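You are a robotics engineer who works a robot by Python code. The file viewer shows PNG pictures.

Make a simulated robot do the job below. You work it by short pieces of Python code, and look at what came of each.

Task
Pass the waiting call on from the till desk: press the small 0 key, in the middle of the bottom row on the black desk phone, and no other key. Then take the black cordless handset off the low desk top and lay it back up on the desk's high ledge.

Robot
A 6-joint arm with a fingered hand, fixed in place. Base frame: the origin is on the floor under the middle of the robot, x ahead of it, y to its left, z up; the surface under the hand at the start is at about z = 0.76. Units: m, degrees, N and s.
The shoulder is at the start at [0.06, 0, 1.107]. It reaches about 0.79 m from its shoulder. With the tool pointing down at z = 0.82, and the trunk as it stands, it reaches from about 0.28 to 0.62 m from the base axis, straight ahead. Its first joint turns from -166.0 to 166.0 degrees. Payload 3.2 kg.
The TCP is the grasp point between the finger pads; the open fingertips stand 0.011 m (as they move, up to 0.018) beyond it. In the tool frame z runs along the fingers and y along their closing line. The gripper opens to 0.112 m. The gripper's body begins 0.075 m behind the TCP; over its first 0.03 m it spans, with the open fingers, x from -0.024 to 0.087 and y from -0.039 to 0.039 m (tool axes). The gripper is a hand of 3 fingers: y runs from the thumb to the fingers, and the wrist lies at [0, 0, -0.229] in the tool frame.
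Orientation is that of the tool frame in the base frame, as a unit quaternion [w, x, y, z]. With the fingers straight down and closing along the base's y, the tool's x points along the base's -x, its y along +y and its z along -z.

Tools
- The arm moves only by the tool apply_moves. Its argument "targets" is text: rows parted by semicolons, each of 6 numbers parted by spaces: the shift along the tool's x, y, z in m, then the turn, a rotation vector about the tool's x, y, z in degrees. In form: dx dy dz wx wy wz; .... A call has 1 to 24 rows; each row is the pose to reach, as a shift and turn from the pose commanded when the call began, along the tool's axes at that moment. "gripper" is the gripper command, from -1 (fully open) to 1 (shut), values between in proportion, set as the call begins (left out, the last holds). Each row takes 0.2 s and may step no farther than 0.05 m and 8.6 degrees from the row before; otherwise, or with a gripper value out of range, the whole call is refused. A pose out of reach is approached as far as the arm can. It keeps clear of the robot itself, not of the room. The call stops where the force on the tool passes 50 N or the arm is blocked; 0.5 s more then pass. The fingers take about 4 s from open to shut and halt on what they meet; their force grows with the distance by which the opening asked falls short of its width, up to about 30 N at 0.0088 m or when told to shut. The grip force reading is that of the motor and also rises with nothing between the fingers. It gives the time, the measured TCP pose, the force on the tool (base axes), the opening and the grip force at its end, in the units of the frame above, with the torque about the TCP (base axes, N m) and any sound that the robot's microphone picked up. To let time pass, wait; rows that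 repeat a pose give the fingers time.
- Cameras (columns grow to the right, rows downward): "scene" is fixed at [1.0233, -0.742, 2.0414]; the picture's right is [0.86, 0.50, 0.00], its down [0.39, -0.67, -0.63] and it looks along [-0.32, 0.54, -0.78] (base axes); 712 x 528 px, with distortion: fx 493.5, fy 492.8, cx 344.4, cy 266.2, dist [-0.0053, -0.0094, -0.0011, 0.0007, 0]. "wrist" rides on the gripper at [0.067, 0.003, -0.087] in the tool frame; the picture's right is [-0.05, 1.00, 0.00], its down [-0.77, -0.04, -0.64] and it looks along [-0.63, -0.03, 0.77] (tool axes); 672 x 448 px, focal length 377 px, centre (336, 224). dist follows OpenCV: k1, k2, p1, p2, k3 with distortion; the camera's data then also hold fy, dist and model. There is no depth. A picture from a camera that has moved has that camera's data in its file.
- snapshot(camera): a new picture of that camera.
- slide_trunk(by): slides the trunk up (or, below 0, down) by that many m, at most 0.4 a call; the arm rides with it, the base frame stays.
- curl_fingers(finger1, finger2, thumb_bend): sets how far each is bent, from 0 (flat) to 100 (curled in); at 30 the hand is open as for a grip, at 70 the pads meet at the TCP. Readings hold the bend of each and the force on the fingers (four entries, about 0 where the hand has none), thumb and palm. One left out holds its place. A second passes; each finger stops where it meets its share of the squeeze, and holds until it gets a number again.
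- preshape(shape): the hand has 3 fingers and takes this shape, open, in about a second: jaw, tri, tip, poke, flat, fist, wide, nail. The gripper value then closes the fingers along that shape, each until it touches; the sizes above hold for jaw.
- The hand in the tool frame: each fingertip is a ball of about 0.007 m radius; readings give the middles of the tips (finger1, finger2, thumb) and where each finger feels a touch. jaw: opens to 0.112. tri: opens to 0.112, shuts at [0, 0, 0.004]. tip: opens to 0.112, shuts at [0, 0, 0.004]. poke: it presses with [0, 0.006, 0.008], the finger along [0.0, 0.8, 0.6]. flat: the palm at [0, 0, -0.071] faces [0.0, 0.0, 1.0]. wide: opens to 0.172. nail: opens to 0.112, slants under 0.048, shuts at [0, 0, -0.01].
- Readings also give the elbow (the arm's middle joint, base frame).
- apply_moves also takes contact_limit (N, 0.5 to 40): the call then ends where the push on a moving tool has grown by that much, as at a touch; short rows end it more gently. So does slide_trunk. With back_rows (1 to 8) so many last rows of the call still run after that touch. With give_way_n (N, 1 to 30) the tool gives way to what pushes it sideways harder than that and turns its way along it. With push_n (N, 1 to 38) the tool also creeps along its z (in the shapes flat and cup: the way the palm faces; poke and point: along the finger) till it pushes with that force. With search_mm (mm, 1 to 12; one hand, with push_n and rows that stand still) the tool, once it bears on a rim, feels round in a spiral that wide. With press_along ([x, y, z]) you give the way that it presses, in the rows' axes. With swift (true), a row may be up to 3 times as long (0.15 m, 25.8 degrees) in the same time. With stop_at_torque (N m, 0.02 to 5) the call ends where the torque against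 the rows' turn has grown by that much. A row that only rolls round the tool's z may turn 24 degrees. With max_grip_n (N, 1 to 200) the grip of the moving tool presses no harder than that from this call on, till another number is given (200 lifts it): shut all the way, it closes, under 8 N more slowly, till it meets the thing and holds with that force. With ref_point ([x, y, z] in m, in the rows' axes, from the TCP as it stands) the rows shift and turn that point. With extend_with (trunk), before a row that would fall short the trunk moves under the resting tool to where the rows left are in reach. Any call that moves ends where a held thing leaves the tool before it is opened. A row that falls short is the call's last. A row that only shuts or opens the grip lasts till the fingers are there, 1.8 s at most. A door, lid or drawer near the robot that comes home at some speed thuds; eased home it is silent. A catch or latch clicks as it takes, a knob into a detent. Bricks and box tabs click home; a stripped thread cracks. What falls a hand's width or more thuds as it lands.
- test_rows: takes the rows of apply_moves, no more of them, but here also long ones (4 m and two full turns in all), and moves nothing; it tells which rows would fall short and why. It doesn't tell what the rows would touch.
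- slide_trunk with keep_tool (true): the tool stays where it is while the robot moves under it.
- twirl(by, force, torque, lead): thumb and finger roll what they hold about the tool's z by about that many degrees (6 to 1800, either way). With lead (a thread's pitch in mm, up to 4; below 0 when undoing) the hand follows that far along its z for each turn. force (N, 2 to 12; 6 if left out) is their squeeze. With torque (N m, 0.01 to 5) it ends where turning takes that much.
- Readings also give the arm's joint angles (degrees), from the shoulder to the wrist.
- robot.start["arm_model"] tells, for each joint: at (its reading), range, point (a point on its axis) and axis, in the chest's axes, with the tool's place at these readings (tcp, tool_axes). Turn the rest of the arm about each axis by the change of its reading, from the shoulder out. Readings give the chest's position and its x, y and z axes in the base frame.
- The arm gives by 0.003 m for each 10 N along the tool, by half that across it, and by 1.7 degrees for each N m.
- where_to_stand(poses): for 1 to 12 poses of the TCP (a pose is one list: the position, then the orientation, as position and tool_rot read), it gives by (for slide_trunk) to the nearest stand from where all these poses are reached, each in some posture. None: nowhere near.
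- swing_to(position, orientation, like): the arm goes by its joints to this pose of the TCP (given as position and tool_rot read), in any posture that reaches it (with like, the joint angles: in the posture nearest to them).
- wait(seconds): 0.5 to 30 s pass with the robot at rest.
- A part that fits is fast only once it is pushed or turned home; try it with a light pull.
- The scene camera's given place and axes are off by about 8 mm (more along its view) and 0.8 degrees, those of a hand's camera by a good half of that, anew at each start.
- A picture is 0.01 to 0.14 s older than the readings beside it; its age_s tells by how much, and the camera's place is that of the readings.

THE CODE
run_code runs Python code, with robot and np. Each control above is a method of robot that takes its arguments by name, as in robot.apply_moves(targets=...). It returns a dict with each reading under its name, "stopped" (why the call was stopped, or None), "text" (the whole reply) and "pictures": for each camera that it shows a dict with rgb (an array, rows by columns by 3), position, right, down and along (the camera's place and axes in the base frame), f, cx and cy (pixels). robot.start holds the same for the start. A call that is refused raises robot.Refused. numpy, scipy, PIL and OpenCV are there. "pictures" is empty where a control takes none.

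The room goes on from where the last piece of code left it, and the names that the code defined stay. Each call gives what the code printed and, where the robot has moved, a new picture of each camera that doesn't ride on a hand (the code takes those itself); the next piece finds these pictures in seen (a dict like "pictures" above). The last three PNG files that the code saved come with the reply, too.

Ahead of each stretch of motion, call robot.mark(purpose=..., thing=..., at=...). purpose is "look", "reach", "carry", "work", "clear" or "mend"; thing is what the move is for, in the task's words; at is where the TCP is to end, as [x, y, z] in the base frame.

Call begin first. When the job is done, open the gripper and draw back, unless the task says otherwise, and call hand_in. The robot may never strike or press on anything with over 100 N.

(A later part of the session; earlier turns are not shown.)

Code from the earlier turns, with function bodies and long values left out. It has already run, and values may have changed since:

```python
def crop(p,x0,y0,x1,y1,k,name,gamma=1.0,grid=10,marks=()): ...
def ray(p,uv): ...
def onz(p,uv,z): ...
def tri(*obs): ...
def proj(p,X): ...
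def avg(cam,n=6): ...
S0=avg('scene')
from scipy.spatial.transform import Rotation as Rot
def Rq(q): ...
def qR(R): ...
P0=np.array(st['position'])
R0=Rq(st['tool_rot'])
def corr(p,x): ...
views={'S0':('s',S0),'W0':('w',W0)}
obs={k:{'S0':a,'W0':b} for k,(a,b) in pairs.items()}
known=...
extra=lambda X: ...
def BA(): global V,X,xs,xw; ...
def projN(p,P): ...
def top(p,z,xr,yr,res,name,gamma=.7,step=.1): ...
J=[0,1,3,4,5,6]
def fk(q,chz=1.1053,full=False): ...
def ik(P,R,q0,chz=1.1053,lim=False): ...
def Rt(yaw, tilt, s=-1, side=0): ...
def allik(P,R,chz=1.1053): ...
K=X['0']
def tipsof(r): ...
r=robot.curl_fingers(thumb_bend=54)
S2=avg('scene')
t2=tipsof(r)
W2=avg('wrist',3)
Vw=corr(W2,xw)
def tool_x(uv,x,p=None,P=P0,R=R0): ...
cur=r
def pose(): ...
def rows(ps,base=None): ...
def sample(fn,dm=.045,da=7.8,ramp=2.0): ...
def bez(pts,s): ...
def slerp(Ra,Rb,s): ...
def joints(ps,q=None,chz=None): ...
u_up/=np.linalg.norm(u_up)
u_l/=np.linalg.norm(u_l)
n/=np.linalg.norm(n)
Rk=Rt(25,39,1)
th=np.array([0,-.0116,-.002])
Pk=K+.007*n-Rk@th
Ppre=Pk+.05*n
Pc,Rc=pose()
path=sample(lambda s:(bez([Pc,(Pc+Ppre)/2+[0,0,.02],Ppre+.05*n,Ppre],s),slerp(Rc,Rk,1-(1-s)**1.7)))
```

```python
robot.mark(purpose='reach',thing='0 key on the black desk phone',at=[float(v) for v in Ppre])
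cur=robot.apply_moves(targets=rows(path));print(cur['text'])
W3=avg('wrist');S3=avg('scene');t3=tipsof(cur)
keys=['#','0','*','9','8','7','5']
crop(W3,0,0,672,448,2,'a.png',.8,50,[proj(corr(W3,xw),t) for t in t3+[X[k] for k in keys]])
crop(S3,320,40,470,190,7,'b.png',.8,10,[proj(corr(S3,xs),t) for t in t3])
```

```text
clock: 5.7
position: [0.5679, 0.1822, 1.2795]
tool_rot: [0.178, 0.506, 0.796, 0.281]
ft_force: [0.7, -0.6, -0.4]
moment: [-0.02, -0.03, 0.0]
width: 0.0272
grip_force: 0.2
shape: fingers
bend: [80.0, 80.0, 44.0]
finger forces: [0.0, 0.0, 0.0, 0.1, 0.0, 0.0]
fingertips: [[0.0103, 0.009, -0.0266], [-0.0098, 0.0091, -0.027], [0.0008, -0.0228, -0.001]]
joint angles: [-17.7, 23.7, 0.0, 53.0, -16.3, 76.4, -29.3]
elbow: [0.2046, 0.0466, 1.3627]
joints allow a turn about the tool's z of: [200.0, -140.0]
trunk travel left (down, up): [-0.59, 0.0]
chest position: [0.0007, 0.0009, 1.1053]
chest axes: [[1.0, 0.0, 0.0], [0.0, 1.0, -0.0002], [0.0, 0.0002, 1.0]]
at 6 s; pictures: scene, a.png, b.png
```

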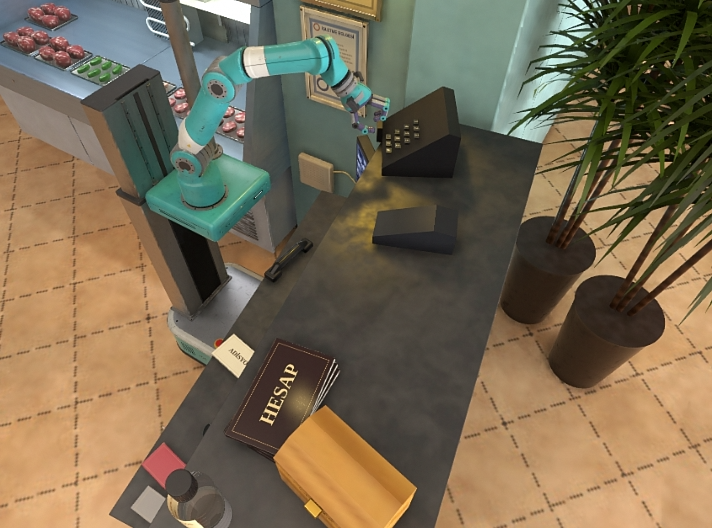

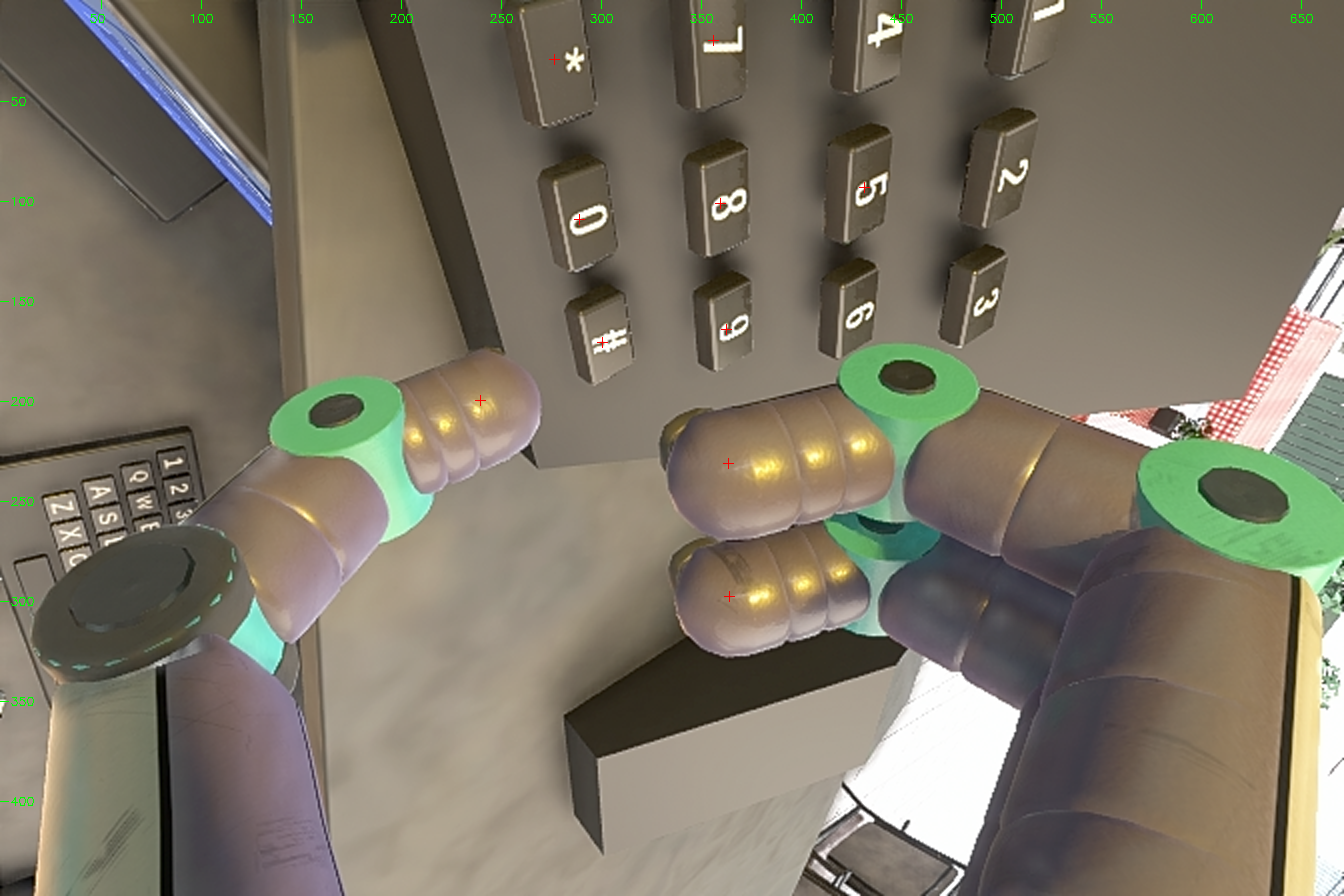

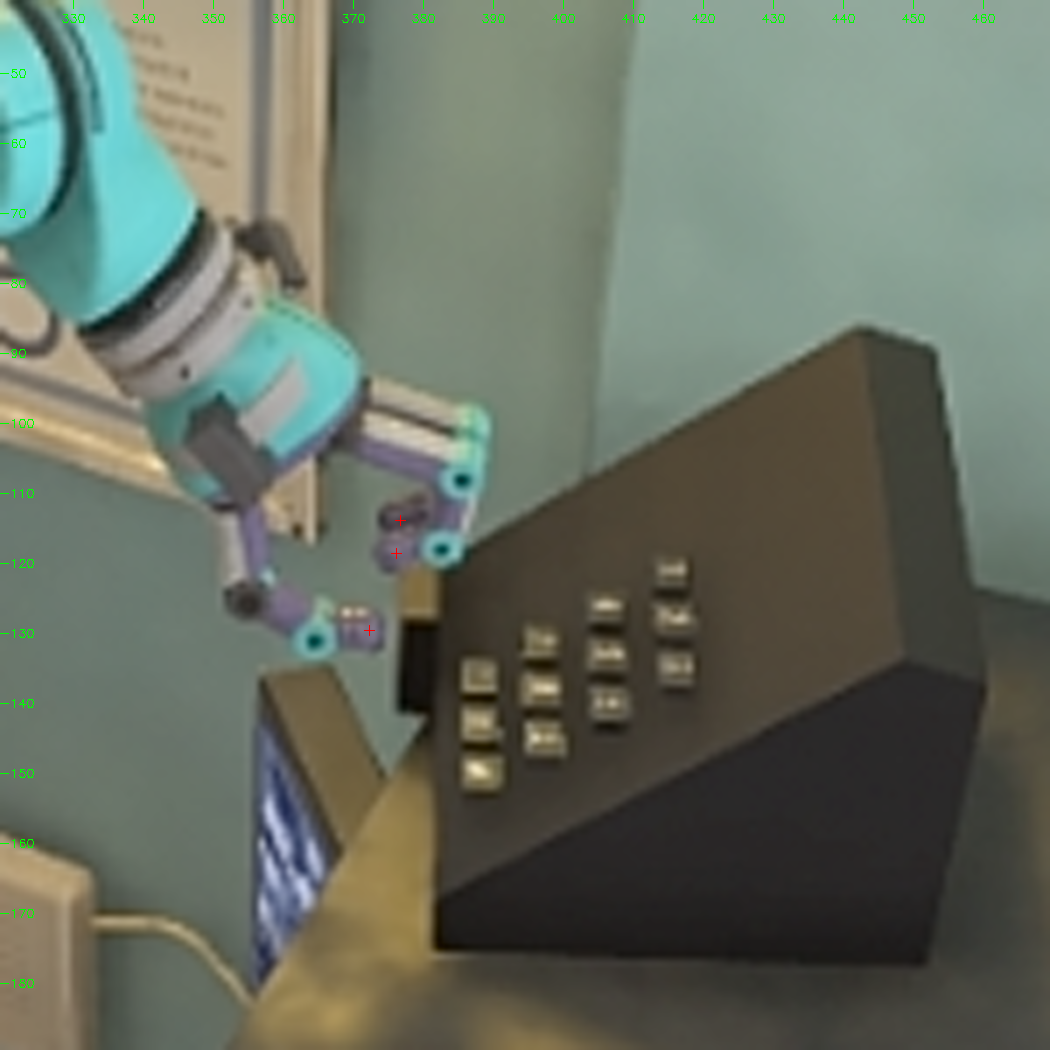

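```python
def blob(p,uv,rad=12):
    x,y=map(int,uv);g=p['rgb'][y-rad:y+rad+1,x-rad:x+rad+1].astype(float).min(2);m=g>190
    yy,xx=np.nonzero(m);return (x-rad+xx.mean(),y-rad+yy.mean())
views['W3']=('w',W3);views['S3']=('s',S3)
for k,uv in {'#':(304,170.5),'0':(293.7,109.5),'8':(363.7,101.7),'9':(366.3,163.7),'5':(435,94)}.items():
    print(k,uv,blob(W3,uv,10));obs[k]['W3']=uv
obs['ph_top']['W3']=(269,233.5);obs['pos_top']['W3']=(302,426.5);obs['pos_top2']['W3']=(299.3,379);obs['pos_bot']['W3']=(286,402)
known+=[('S3',t3[0],(376.8,113.4),.7),('S3',t3[1],(376,118.4),.6),('S3',t3[2],(371.9,129.6),.6),
 ('W3',t3[0],(365.5,235),2),('W3',t3[1],(366.5,298.5),2),('W3',t3[2],(241,204),2)]
BA()
cur=robot.wait(seconds=.5);print(cur['text'])
```

```text
# (304, 170.5) (np.float64(304.22330097087377), np.float64(170.126213592233))
0 (293.7, 109.5) (np.float64(293.75), np.float64(109.54629629629629))
8 (363.7, 101.7) (np.float64(364.06306306306305), np.float64(101.86486486486487))
9 (366.3, 163.7) (np.float64(366.48571428571427), np.float64(163.82857142857142))
5 (435, 94) (np.float64(435.0243902439024), np.float64(94.54878048780488))
cost 22.59406382481233 67 scene [-0.0025  0.0085  0.0052] [-0.8637 -0.4845 -0.542 ] wrist [0.0034 0.0029 0.0078] [-0.4842  0.1728  0.119 ]
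# [0.6025 0.1698 1.2278] [0.0008 0.0005 0.0009] {'S0': [-0.2, 0.1], 'W0': [0.1, 0.2], 'W3': [0.0, 0.0]}
0 [0.5896 0.1944 1.2277] [0.0008 0.0004 0.001 ] {'S0': [0.0, 0.1], 'W0': [0.1, 0.1], 'W3': [-0.0, -0.0]}
* [0.5766 0.2195 1.2278] [0.0013 0.0008 0.001 ] {'S0': [0.2, -0.2], 'W0': [-0.2, -0.2]}
9 [0.6218 0.1801 1.2436] [0.0011 0.0004 0.0009] {'S0': [0.1, 0.0], 'W0': [0.1, -0.0], 'W3': [-0.0, 0.0]}
8 [0.6084 0.2047 1.2438] [0.0011 0.0004 0.001 ] {'S0': [0.0, -0.0], 'W0': [-0.1, 0.1], 'W3': [-0.0, -0.0]}
7 [0.5952 0.2297 1.2438] [0.0014 0.0009 0.0011] {'S0': [0.1, -0.1], 'W0': [-0.1, -0.1]}
5 [0.6276 0.215  1.2598] [0.0013 0.0004 0.001 ] {'S0': [-0.1, -0.0], 'W0': [-0.1, -0.0], 'W3': [0.0, -0.0]}
ph_bot [0.6106 0.1244 1.1797] [0.0013 0.0009 0.0012] {'S0': [-0.1, 0.3], 'W0': [0.2, -0.0]}
ph_top [0.611  0.1241 1.2038] [0.0008 0.0006 0.001 ] {'S0': [0.1, 0.1], 'W0': [0.1, 0.2], 'W3': [-0.1, 0.0]}
lip [0.5366 0.2322 1.2282] [0.0013 0.0009 0.0011] {'S0': [0.1, -0.2], 'W0': [-0.1, -0.1]}
pos_bot [ 0.7004 -0.0861  1.1793] [0.0018 0.0019 0.0013] {'S0': [-0.1, 0.3], 'W0': [2.2, -1.0], 'W3': [1.1, 2.4]}
pos_top [ 0.7008 -0.088   1.2041] [0.0019 0.002  0.0016] {'S0': [-0.1, 0.1], 'W0': [0.1, 0.2], 'W3': [-0.1, -0.0]}
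pos_top2 [ 0.6735 -0.0131  1.205 ] [0.0018 0.0018 0.0016] {'S0': [0.4, -0.4], 'W0': [-0.6, -0.1], 'W3': [-0.2, -0.2]}
pad1 [ 0.3658 -0.2843  0.7725] [0.0014 0.0024 0.0036] {'S0': [-0.0, 0.1], 'W0': [0.1, -0.0]}
pad2 [ 0.3521 -0.3681  0.7724] [0.0015 0.0026 0.0036] {'S0': [0.3, -0.0], 'W0': [-0.3, -0.1]}
hs1 [ 0.3524 -0.0698  0.7833] [0.0023 0.0029 0.0049] {'S0': [-0.1, 0.2], 'W0': [0.2, -0.0]}
hs2 [ 0.3166 -0.0647  0.7807] [0.0022 0.0029 0.0059] {'S0': [-0.1, 0.0], 'W0': [0.0, 0.0]}
hs3 [0.375  0.1203 0.7832] [0.0024 0.003  0.005 ] {'S0': [0.1, -0.3], 'W0': [-0.2, -0.0]}
hs4 [0.3401 0.1247 0.7781] [0.0023 0.0031 0.0068] {'S0': [-0.9, 0.3], 'W0': [0.7, 0.5]}
S0 [-0.1 -0.1]
S0 [-0.1 -0.1]
S0 [ 0.2 -0.5]
S0 [0.2 0.3]
W0 [1.5 1.2]
W0 [-2.5  3.1]
W0 [2.3 0.7]
S3 [-0.5  0.5]
S3 [-0.2  0.2]
S3 [-0.1 -0.1]
W3 [ 0.1 -1.2]
W3 [-0.6  1.2]
W3 [ 0.2 -2.3]
clock: 6.2
position: [0.5676, 0.182, 1.2799]
tool_rot: [0.18, 0.505, 0.796, 0.281]
ft_force: [0.7, 0.3, 0.9]
mean force: [0.24, 0.2, 0.24]
moment: [0.0, 0.01, 0.04]
width: 0.0272
grip_force: 0.1
shape: fingers
bend: [80.0, 80.0, 44.0]
finger forces: [0.0, 0.0, 0.1, 0.0, 0.0, 0.1]
fingertips: [[0.0103, 0.009, -0.0266], [-0.0098, 0.0091, -0.027], [0.0008, -0.0228, -0.001]]
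joint angles: [-17.8, 23.5, 0.0, 53.2, -16.2, 76.2, -29.4]
elbow: [0.2007, 0.0469, 1.3632]
trunk travel left (down, up): [-0.59, 0.0]
chest position: [0.0006, 0.0008, 1.1053]
chest axes: [[1.0, 0.0, 0.0001], [0.0, 1.0, -0.0001], [-0.0001, 0.0001, 1.0]]
at 6 s; pictures: scene
```

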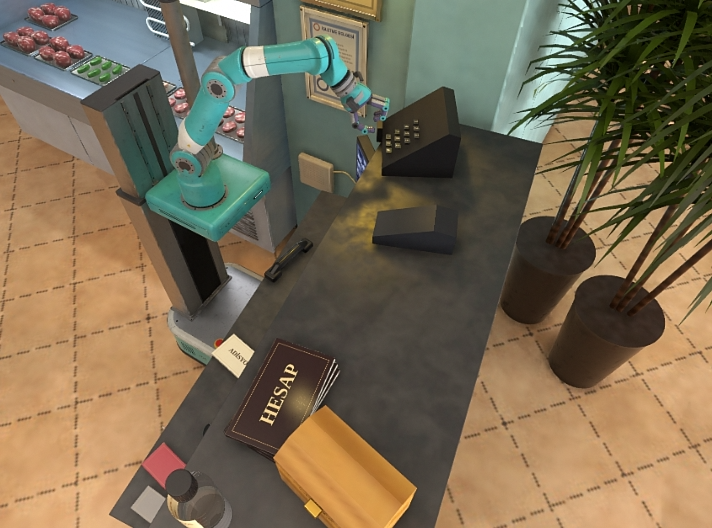

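```python
K=X['0'].copy();th=np.array(cur['fingertips'][2])
u_up=X['5']-X['0'];u_up/=np.linalg.norm(u_up);u_l=X['*']-X['#'];u_l/=np.linalg.norm(u_l);n=np.cross(u_up,u_l);n/=np.linalg.norm(n)
Pk=K+.007*n-Rk@th;Pn=Pk+.008*n
Pc,Rc=pose()
path=sample(lambda s:(bez([Pc,Pn+.02*n,Pn],s),slerp(Rc,Rk,s)),dm=.025)
print(robot.test_rows(targets=rows(path+[(Pk-.008*n,Rk)]))['text'])
robot.mark(purpose='reach',thing='0 key on the black desk phone',at=[float(v) for v in Pn])
cur=robot.apply_moves(targets=rows(path));print(cur['text'])
def rel(): d=tipsof(cur)[2]-K;print('tip rel key (up,left,normal-r)',d@u_up,d@u_l,d@n-.007)
rel()
W4=avg('wrist',3);S4=avg('scene',3);t4=tipsof(cur)
crop(W4,100,60,450,330,4,'a.png',.8,50,[proj(corr(W4,xw),t) for t in t4+[K]])
crop(S4,350,90,440,180,10,'b.png',.8,10)
```

```text
every row is in reach
fingertips at the last pose, as now bent (base frame): [[0.594, 0.207, 1.267], [0.603, 0.189, 1.267], [0.591, 0.195, 1.226]]
clock: 7.4
position: [0.5988, 0.1986, 1.2528]
tool_rot: [0.179, 0.505, 0.796, 0.282]
ft_force: [0.1, -0.9, -0.5]
moment: [0.02, -0.02, -0.02]
width: 0.0272
grip_force: 0.1
shape: fingers
bend: [80.0, 80.0, 44.0]
finger forces: [0.0, 0.0, 0.0, 0.0, 0.1, 0.0]
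fingertips: [[0.0103, 0.009, -0.0266], [-0.0098, 0.0091, -0.027], [0.0008, -0.0228, -0.001]]
joint angles: [-18.5, 31.3, 0.0, 46.5, -16.2, 74.9, -28.3]
elbow: [0.2343, 0.0576, 1.34]
joints allow a turn about the tool's z of: [200.0, -140.0]
trunk travel left (down, up): [-0.59, 0.0]
chest position: [0.0007, 0.0008, 1.1053]
chest axes: [[1.0, 0.0, 0.0], [0.0, 1.0, -0.0001], [0.0, 0.0001, 1.0]]
tip rel key (up,left,normal-r) 0.0003380388790694571 0.0010217164615290372 0.00715117781713433
at 7 s; pictures: scene, a.png, b.png
```

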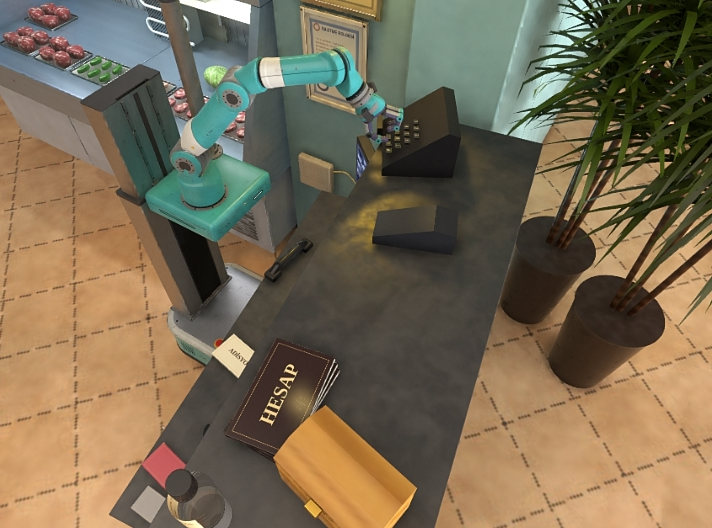

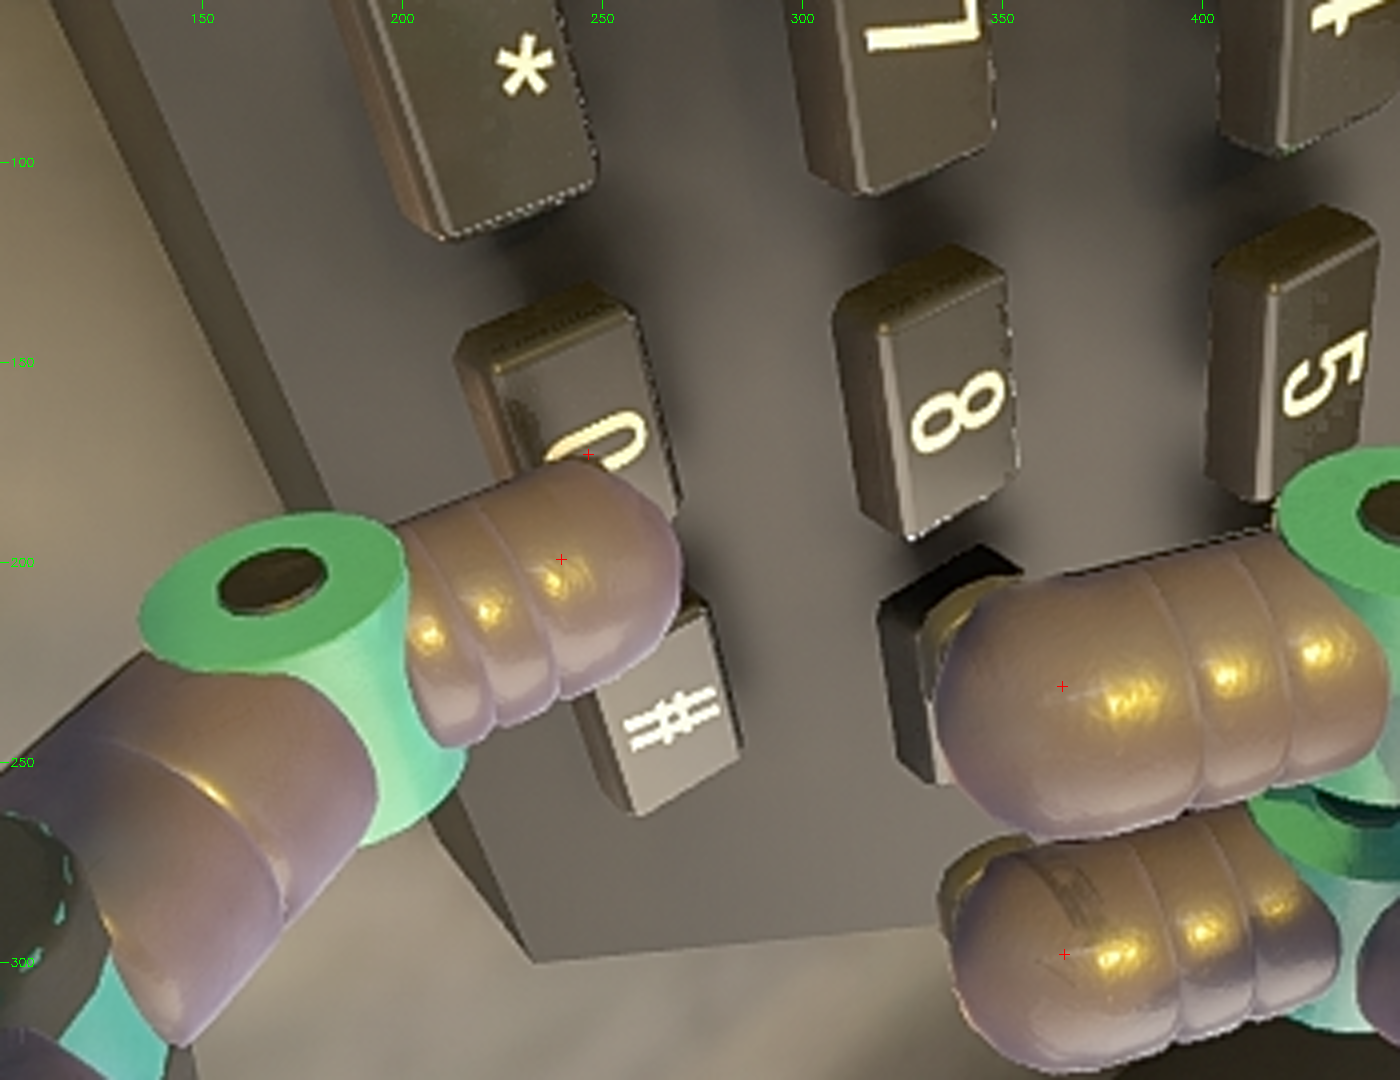

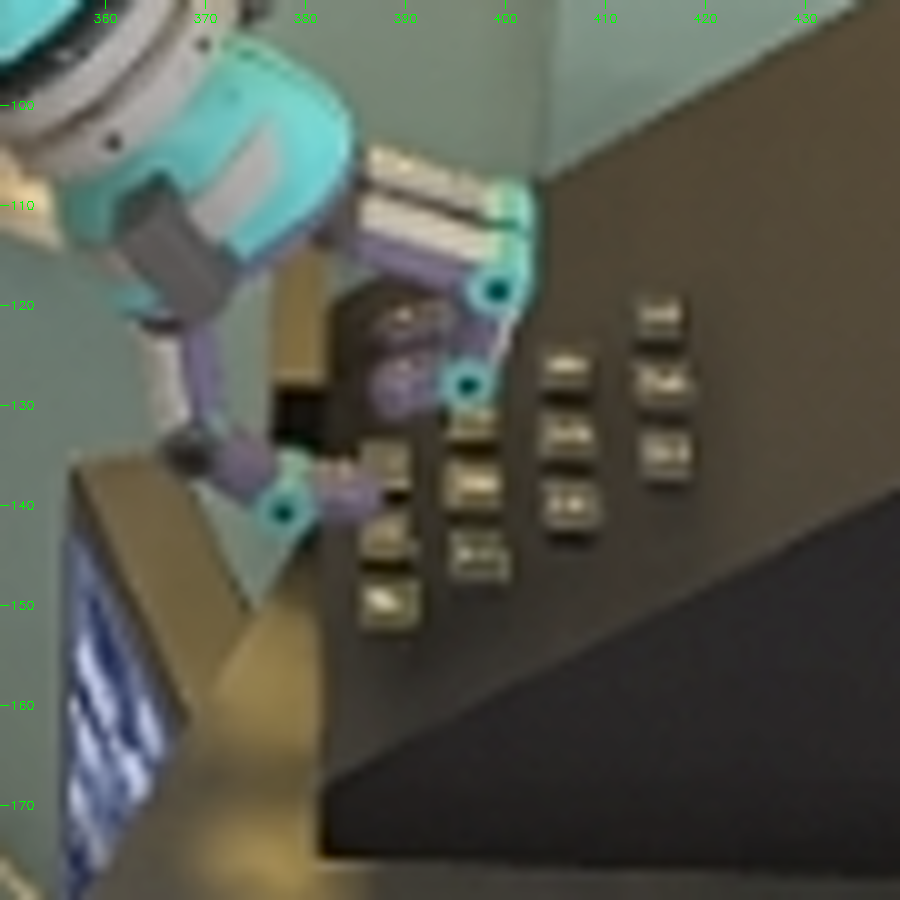

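```python
Pc,Rc=pose()
ds=[.002,.004,.006,.0075,.0085,.0095,.0105,.0115,.0125,.0135,.0145]
path=[(Pc-d*n-min(1,d/.006)*.0007*u_l,Rc) for d in ds]
robot.mark(purpose='work',thing='0 key on the black desk phone',at=[float(v) for v in Pk-.003*n])
cur=robot.apply_moves(targets=rows(path),contact_limit=6);print(cur['text'])
W5=avg('wrist',1);S5=avg('scene',1)
rel();t5=tipsof(cur)
crop(W5,100,60,450,330,4,'a.png',.8,50,[proj(corr(W5,xw),t) for t in t5+[K,X['8'],X['#']]])
crop(S5,350,90,440,180,10,'b.png',.8,10)
```

```text
clock: 9.9
position: [0.6044, 0.2008, 1.2424]
tool_rot: [0.177, 0.509, 0.794, 0.281]
ft_force: [-1.6, 0.3, 3.0]
moment: [-0.01, 0.08, -0.02]
width: 0.023
grip_force: 1.7
shape: fingers
bend: [80.0, 80.0, 55.0]
finger forces: [0.1, 0.1, 0.0, 0.0, 3.3, 0.1]
fingertips: [[0.0103, 0.009, -0.0266], [-0.0098, 0.0091, -0.027], [0.0003, -0.0206, -0.0038]]
touch: [-, -, [0.0002, -0.0283, -0.001]]
joint angles: [-18.5, 32.7, 0.0, 46.2, -15.7, 73.6, -27.5]
elbow: [0.2381, 0.0571, 1.3374]
joints allow a turn about the tool's z of: [200.0, -140.0]
trunk travel left (down, up): [-0.59, 0.0]
chest position: [-0.0014, 0.0013, 1.1077]
chest axes: [[1.0, 0.0, 0.0007], [0.0, 1.0, 0.0], [-0.0007, 0.0, 1.0]]
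heard: click
tip rel key (up,left,normal-r) 0.0010079322668518707 7.043888953419368e-05 -0.0017856136217127604
at 10 s; pictures: scene, a.png, b.png
```

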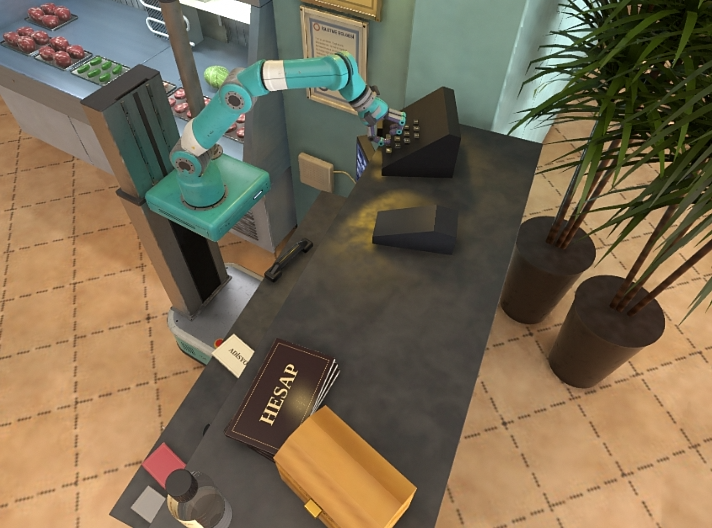

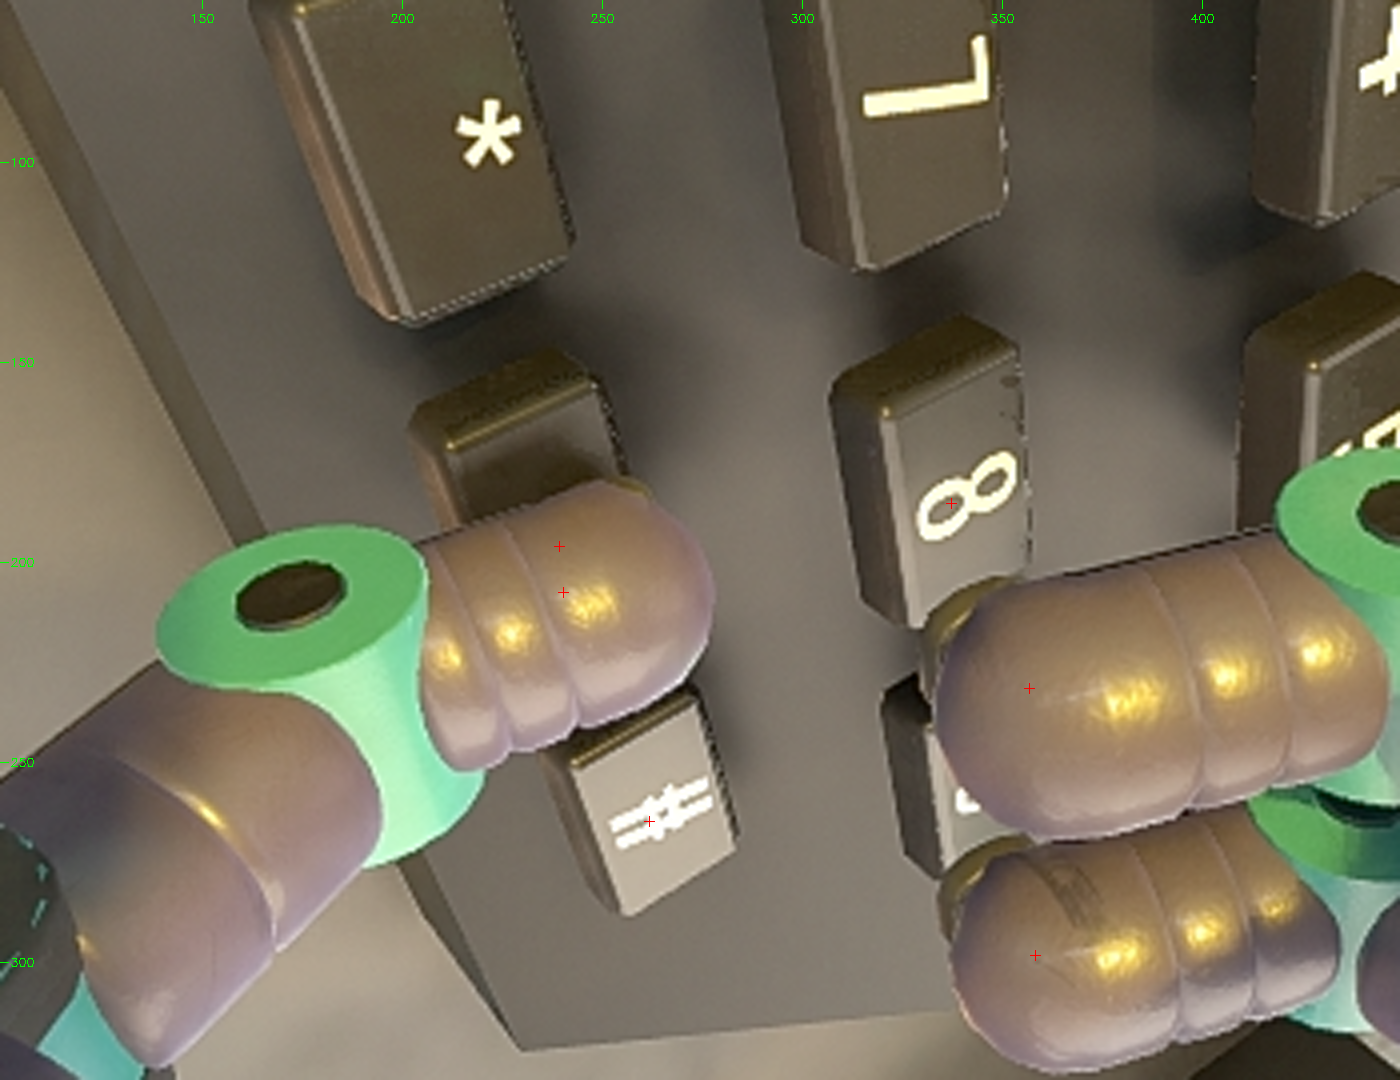

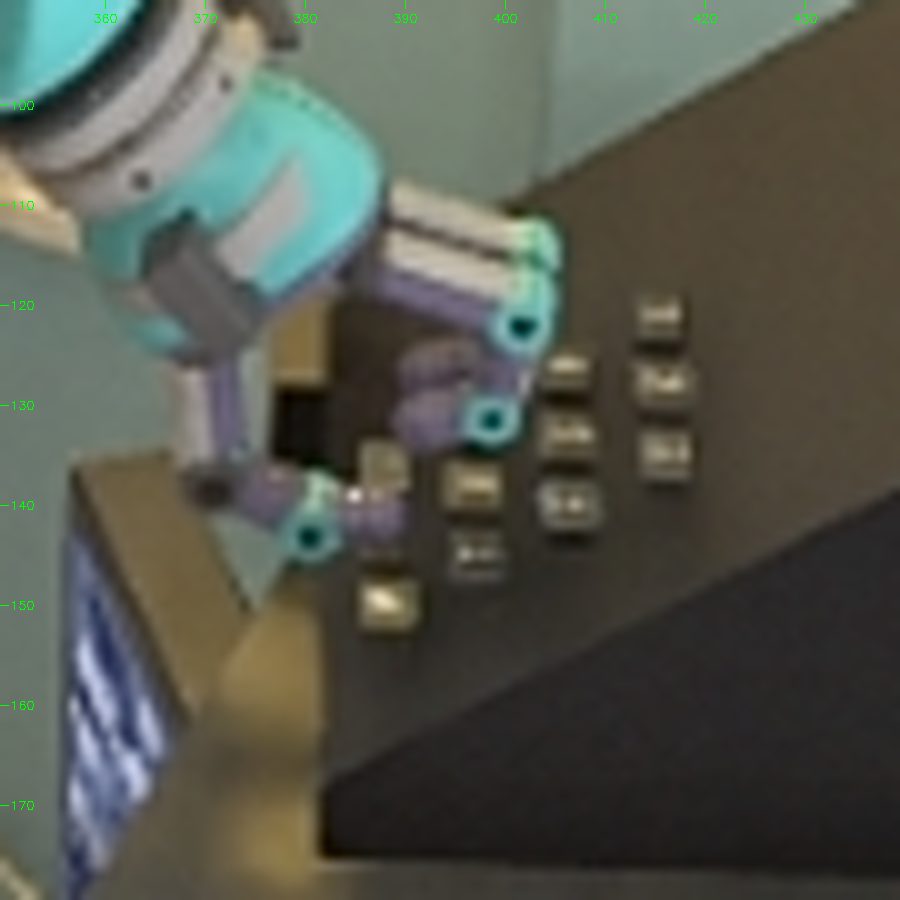

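```python
# key travel
def onplane(p,uv,P,nn): o,d=ray(p,uv);return o+d*((P-o)@nn)/(d@nn)
c4=onplane(corr(W4,xw),(223.7,151.7),K,n);c5=onplane(corr(W5,xw),(212.2,171),K,n)
e4=onplane(corr(W4,xw),(320.3,141.7),K,n);e5=onplane(corr(W5,xw),(321.3,162.5),K,n)
print('apparent shift 0',(c5-c4)@u_l,(c5-c4)@u_up,' 8',(e5-e4)@u_l,(e5-e4)@u_up)
def intool(p,P,R):
    q=dict(p);q['position']=R.T@(p['position']-P)
    for k in('right','down','along'):q[k]=R.T@p[k]
    return q
P3=np.array([0.5679,0.1822,1.2795]);R3=Rq([0.178,0.506,0.796,0.281])
A0=intool(V['S0'],P0,R0);A3=intool(V['S3'],P3,R3)
print('box',tri((A0,(263,54.5)),(A3,(352.3,103.5))))
print('cam',tri((A0,(225.5,40.5)),(A3,(359,76))))
crop(S0,215,20,285,90,12,'a.png',.8)
crop(S3,325,65,395,135,12,'b.png',.8)
for t in (40,45,50,55):
    print(t,[robot.where_to_stand(poses=[[x,y,1.212]+qR(Rt(h,t,1)@Rot.from_euler('z',90,degrees=True).as_matrix())])['text'] for x,y,h in [(.70,.078,20),(.69,.073,15),(.68,.07,12)]])
print(Rt(0,50,1)@Rot.from_euler('z',90,degrees=True).as_matrix())
```

```text
apparent shift 0 0.0009231074494053087 -0.0001542314516468386  8 -5.210139409690094e-05 0.0004963140980470241
box (array([-0.0353,  0.    , -0.1037]), [0.0013080872017830114, 0.0013080872017829967])
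cam (array([ 0.0807,  0.0058, -0.1023]), [0.000469825947206918, 0.00046982594720686583])
40 ['by: None', 'by: None', 'by: None']
45 ['by: None', 'by: None', 'by: None']
50 ['by: None', 'by: 0.0', 'by: 0.0']
55 ['by: 0.0', 'by: 0.0', 'by: 0.0']
[[ 0.6428  0.      0.766 ]
 [ 0.     -1.      0.    ]
 [ 0.766   0.     -0.6428]]
at 10 s; pictures: scene, a.png, b.png
```

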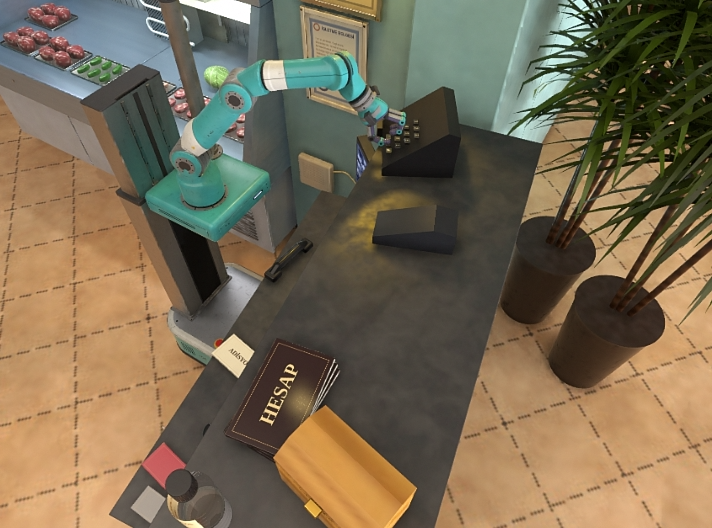

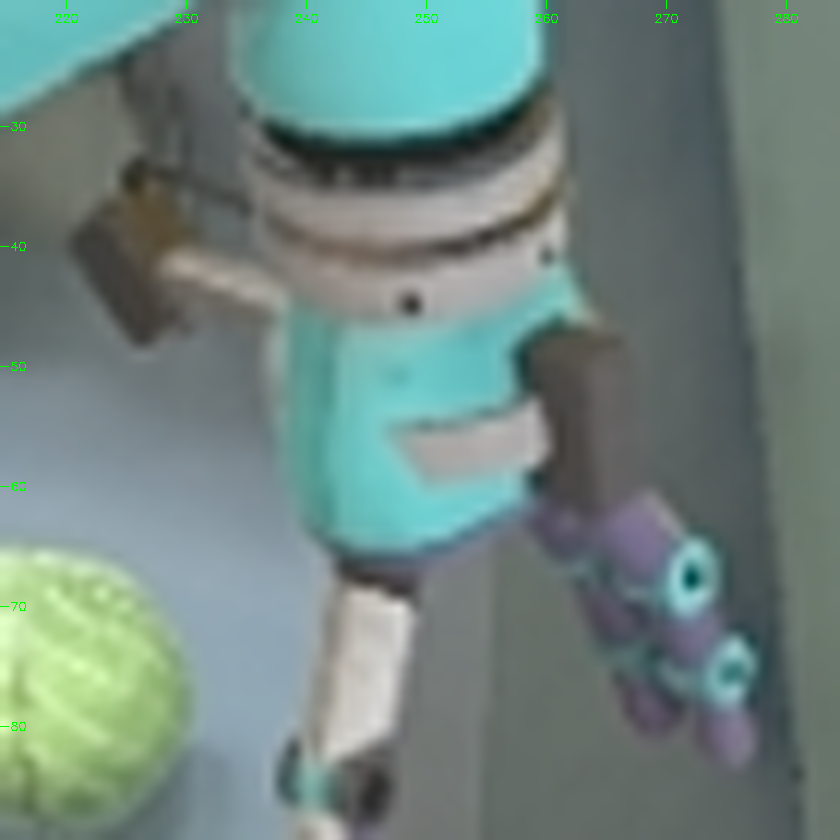

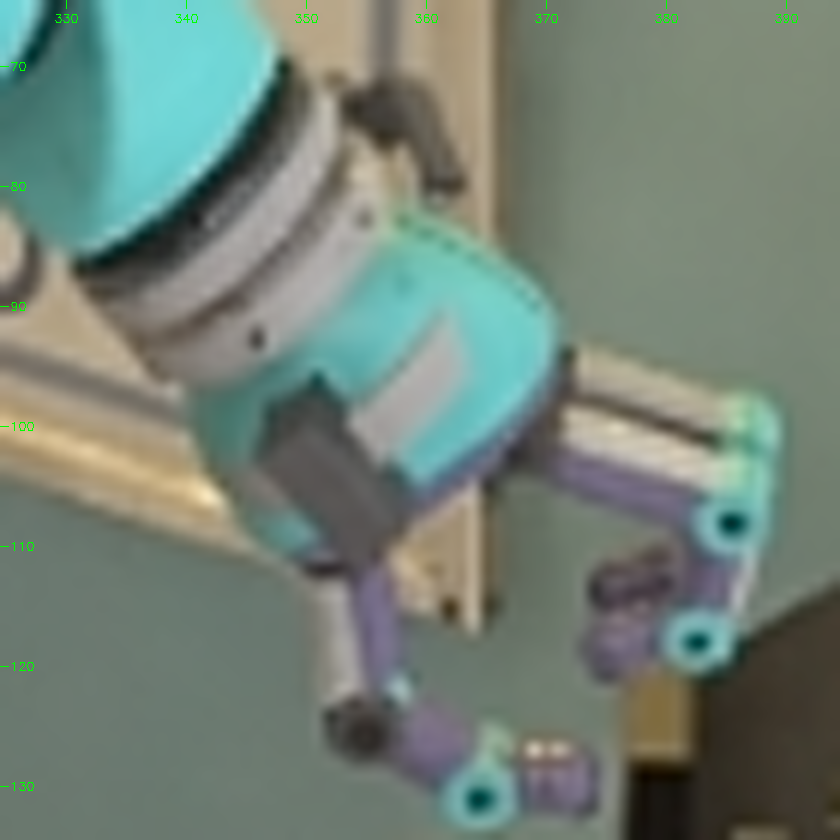

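```python
def Rs(h,t): return Rt(h,t,1)@Rot.from_euler('z',90,degrees=True).as_matrix()
TILT=53;Rg=Rs(83.2,TILT);Pg=np.array([.346,.0276,.795]);Ppg=np.array([.344,.008,.875])
Pc,Rc=pose()
lift=[(Pc+d*n,Rc) for d in (.008,.025)]
Pa=Pc+.025*n
def sm(s): s=np.clip(s,0,1);return s*s*(3-2*s)
fn=lambda s:(bez([Pa,Pa+.09*n,[.37,.06,1.31],Ppg+[0,-.01,.2],Ppg],s),slerp(Rc,Rg,sm(s/.95)))
def sample2(fn,dm=.045,da=7.8,r0=2,r1=2):
    s=np.linspace(0,1,401);ps=[fn(v) for v in s]
    c=np.r_[0,np.cumsum([max(np.linalg.norm(b[0]-a[0])/dm,np.degrees(Rot.from_matrix(a[1].T@b[1]).magnitude())/da) for a,b in zip(ps,ps[1:])])]
    m=1
    while True:
        w=np.array([min(1,(i+1)/(r0+1),(m-i)/(r1+1)) for i in range(m)])
        if w.sum()>=c[-1]: break
        m+=1
    return [fn(v) for v in np.interp(np.cumsum(w)/w.sum()*c[-1],c,s)]
path=lift+sample2(fn,r0=.4)
joints(path+[(Pg,Rg)])
print(len(path),robot.test_rows(targets=rows(path+[(Pg,Rg)]))['text'])
print('monitor corner',tri((V['S0'],(356.7,136.7)),(V['W0'],(545,235))))
```

```text
[0.6002 0.1986 1.2488] [-18.  31.  47. -16.  74. -27.] 0.0 wrist [0.4703 0.1377 1.4273]
[0.5912 0.1939 1.2625] [-18.  30.  47. -17.  76. -28.] 0.0 wrist [0.4613 0.1329 1.4409]
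[0.5699 0.1819 1.2827] [-17.  25.  49. -16.  80. -30.] 0.0 wrist [0.4429 0.1183 1.4623]
[0.5334 0.1593 1.2938] [-13.  18.  58. -11.  82. -32.] 0.0 wrist [0.4168 0.0858 1.4767]
[0.4965 0.1347 1.2889] [ -8.  10.  69.  -4.  83. -36.] 0.0 wrist [0.3942 0.0472 1.4741]
[0.4632 0.111  1.272 ] [ -1.   5.  80.   3.  85. -41.] 0.0 wrist [0.376  0.0079 1.457 ]
[0.4343 0.089  1.2463] [  6.   1.  91.  10.  87. -47.] 0.0 wrist [ 0.3616 -0.0297  1.4281]
[0.4103 0.0696 1.214 ] [ 13.   0. 100.  14.  89. -55.] 0.0 wrist [ 0.3505 -0.0637  1.3903]
[0.391  0.0529 1.1772] [ 18.   1. 109.  17.  90. -62.] 0.0 wrist [ 0.3421 -0.0932  1.3467]
[0.3759 0.039  1.1375] [ 23.   4. 116.  20.  89. -69.] 0.0 wrist [ 0.3358 -0.118   1.2994]
[0.3644 0.0277 1.0958] [ 27.  10. 121.  22.  87. -75.] 0.0 wrist [ 0.3312 -0.138   1.2503]
[0.356  0.019  1.0527] [ 30.  17. 124.  25.  84. -81.] 0.0 wrist [ 0.3278 -0.1535  1.2007]
[0.3502 0.0127 1.0088] [ 32.  25. 126.  28.  80. -86.] 0.0 wrist [ 0.3255 -0.1647  1.1515]
[0.3465 0.0087 0.9644] [ 33.  33. 126.  32.  75. -91.] 0.0 wrist [ 0.324  -0.1717  1.1036]
[0.3446 0.0071 0.9197] [ 34.  42. 125.  36.  70. -96.] 0.0 wrist [ 0.3229 -0.1745  1.0576]
[0.3441 0.0074 0.8899] [ 34.  48. 123.  39.  67. -99.] 0.0 wrist [ 0.3224 -0.1742  1.0277]
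[0.344 0.008 0.875] [  34.   51.  123.   41.   66. -101.] 0.0 wrist [ 0.3223 -0.1736  1.0128]
[0.346  0.0276 0.795 ] [  30.   66.  116.   52.   61. -110.] 0.0 wrist [ 0.3243 -0.154   0.9328]
17 every row is in reach
fingertips at the last pose, as now bent (base frame): [[0.357, 0.012, 0.817], [0.356, 0.0, 0.801], [0.33, 0.028, 0.795]]
monitor corner (array([0.4499, 0.2849, 1.1385]), [0.0055530858941819075, 0.005553085894181887])
at 10 s; pictures: scene
```

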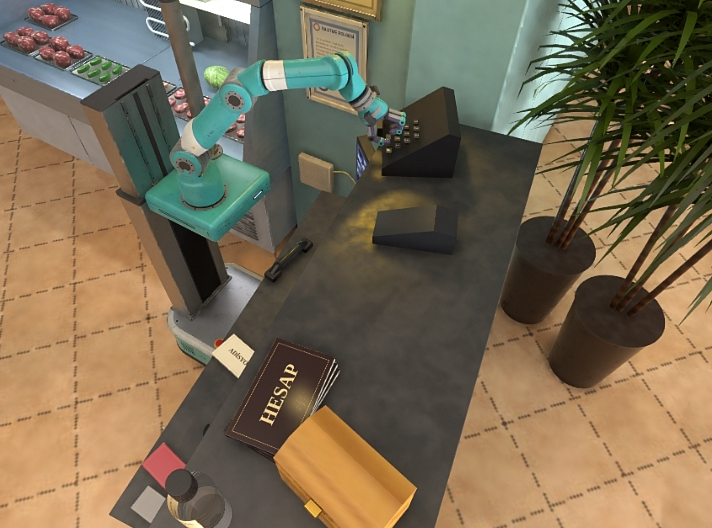

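```python
Pc,Rc=pose()
lift=[(Pc+d*n,Rc) for d in (.008,.028,.05)]
robot.mark(purpose='clear',thing='0 key on the black desk phone',at=[float(v) for v in lift[-1][0]])
cur=robot.apply_moves(targets=rows(lift));print(cur['text'])
W6=avg('wrist',1)
assert cur['stopped'] is None and (np.array(cur['position'])-Pc)@n>.04
robot.mark(purpose='reach',thing='black cordless handset',at=[float(v) for v in Ppg])
cur=robot.preshape(shape='jaw');print(cur['fingertips'])
Pa,Rc=pose()
fn=lambda s:(bez([Pa,Pa+.06*n,[.37,.06,1.31],Ppg+[0,-.01,.2],Ppg],s),slerp(Rc,Rg,sm(s/.95)))
path=sample2(fn,r0=1.5)
cur=robot.apply_moves(targets=rows(path),gripper=-.2);print(cur['text'])
W7=avg('wrist');S7=avg('scene');t7=tipsof(cur)
crop(W6,0,0,672,448,1,'c.png',.8,0)
crop(W7,0,0,672,448,2,'a.png',.7,50,[proj(corr(W7,xw),t) for t in t7+[X[k] for k in('hs1','hs2','hs3','hs4')]+[Pg]])
crop(S7,200,150,360,320,6,'b.png',.8,10)
```

```text
clock: 10.9
position: [0.5789, 0.1865, 1.2823]
tool_rot: [0.178, 0.509, 0.793, 0.283]
ft_force: [0.3, 0.1, 0.3]
moment: [0.0, 0.02, 0.02]
width: 0.0246
grip_force: 0.1
shape: fingers
bend: [80.0, 80.0, 54.0]
finger forces: [0.0, 0.0, 0.0, 0.0, 0.0, 0.0]
fingertips: [[0.0103, 0.009, -0.0266], [-0.0098, 0.0091, -0.027], [0.0008, -0.0212, -0.0042]]
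joint angles: [-17.9, 27.9, 0.0, 45.4, -18.0, 80.4, -30.0]
elbow: [0.2189, 0.0542, 1.3546]
joints allow a turn about the tool's z of: [200.0, -140.0]
trunk travel left (down, up): [-0.59, 0.0]
chest position: [0.0003, 0.0007, 1.1067]
chest axes: [[1.0, 0.0, 0.0], [0.0, 1.0, -0.0001], [0.0, 0.0001, 1.0]]
[[0.0101, 0.058, 0.005], [-0.0097, 0.0575, 0.0049], [0.0006, -0.062, 0.0037]]
clock: 15.4
position: [0.3445, 0.0103, 0.8731]
tool_rot: [-0.294, 0.669, 0.595, 0.335]
ft_force: [0.0, 0.3, 0.0]
moment: [0.02, 0.02, 0.01]
width: 0.067
grip_force: 0.1
shape: jaw
bend: [46.0, 46.0, 46.0]
finger forces: [0.0, 0.0, 0.2, 0.0, 0.1, 0.0]
fingertips: [[0.0101, 0.0402, 0.0042], [-0.0105, 0.0399, 0.0036], [-0.0002, -0.0407, 0.004]]
joint angles: [33.1, 51.0, 0.0, 122.4, 41.9, 65.7, -101.1]
elbow: [0.2704, -0.1363, 1.268]
joints allow a turn about the tool's z of: [270.0, -70.0]
trunk travel left (down, up): [-0.59, 0.0]
chest position: [0.0003, 0.0006, 1.1068]
chest axes: [[1.0, 0.0, 0.0], [0.0, 1.0, 0.0], [0.0, 0.0, 1.0]]
at 15 s; pictures: scene, c.png, a.png, b.png
```

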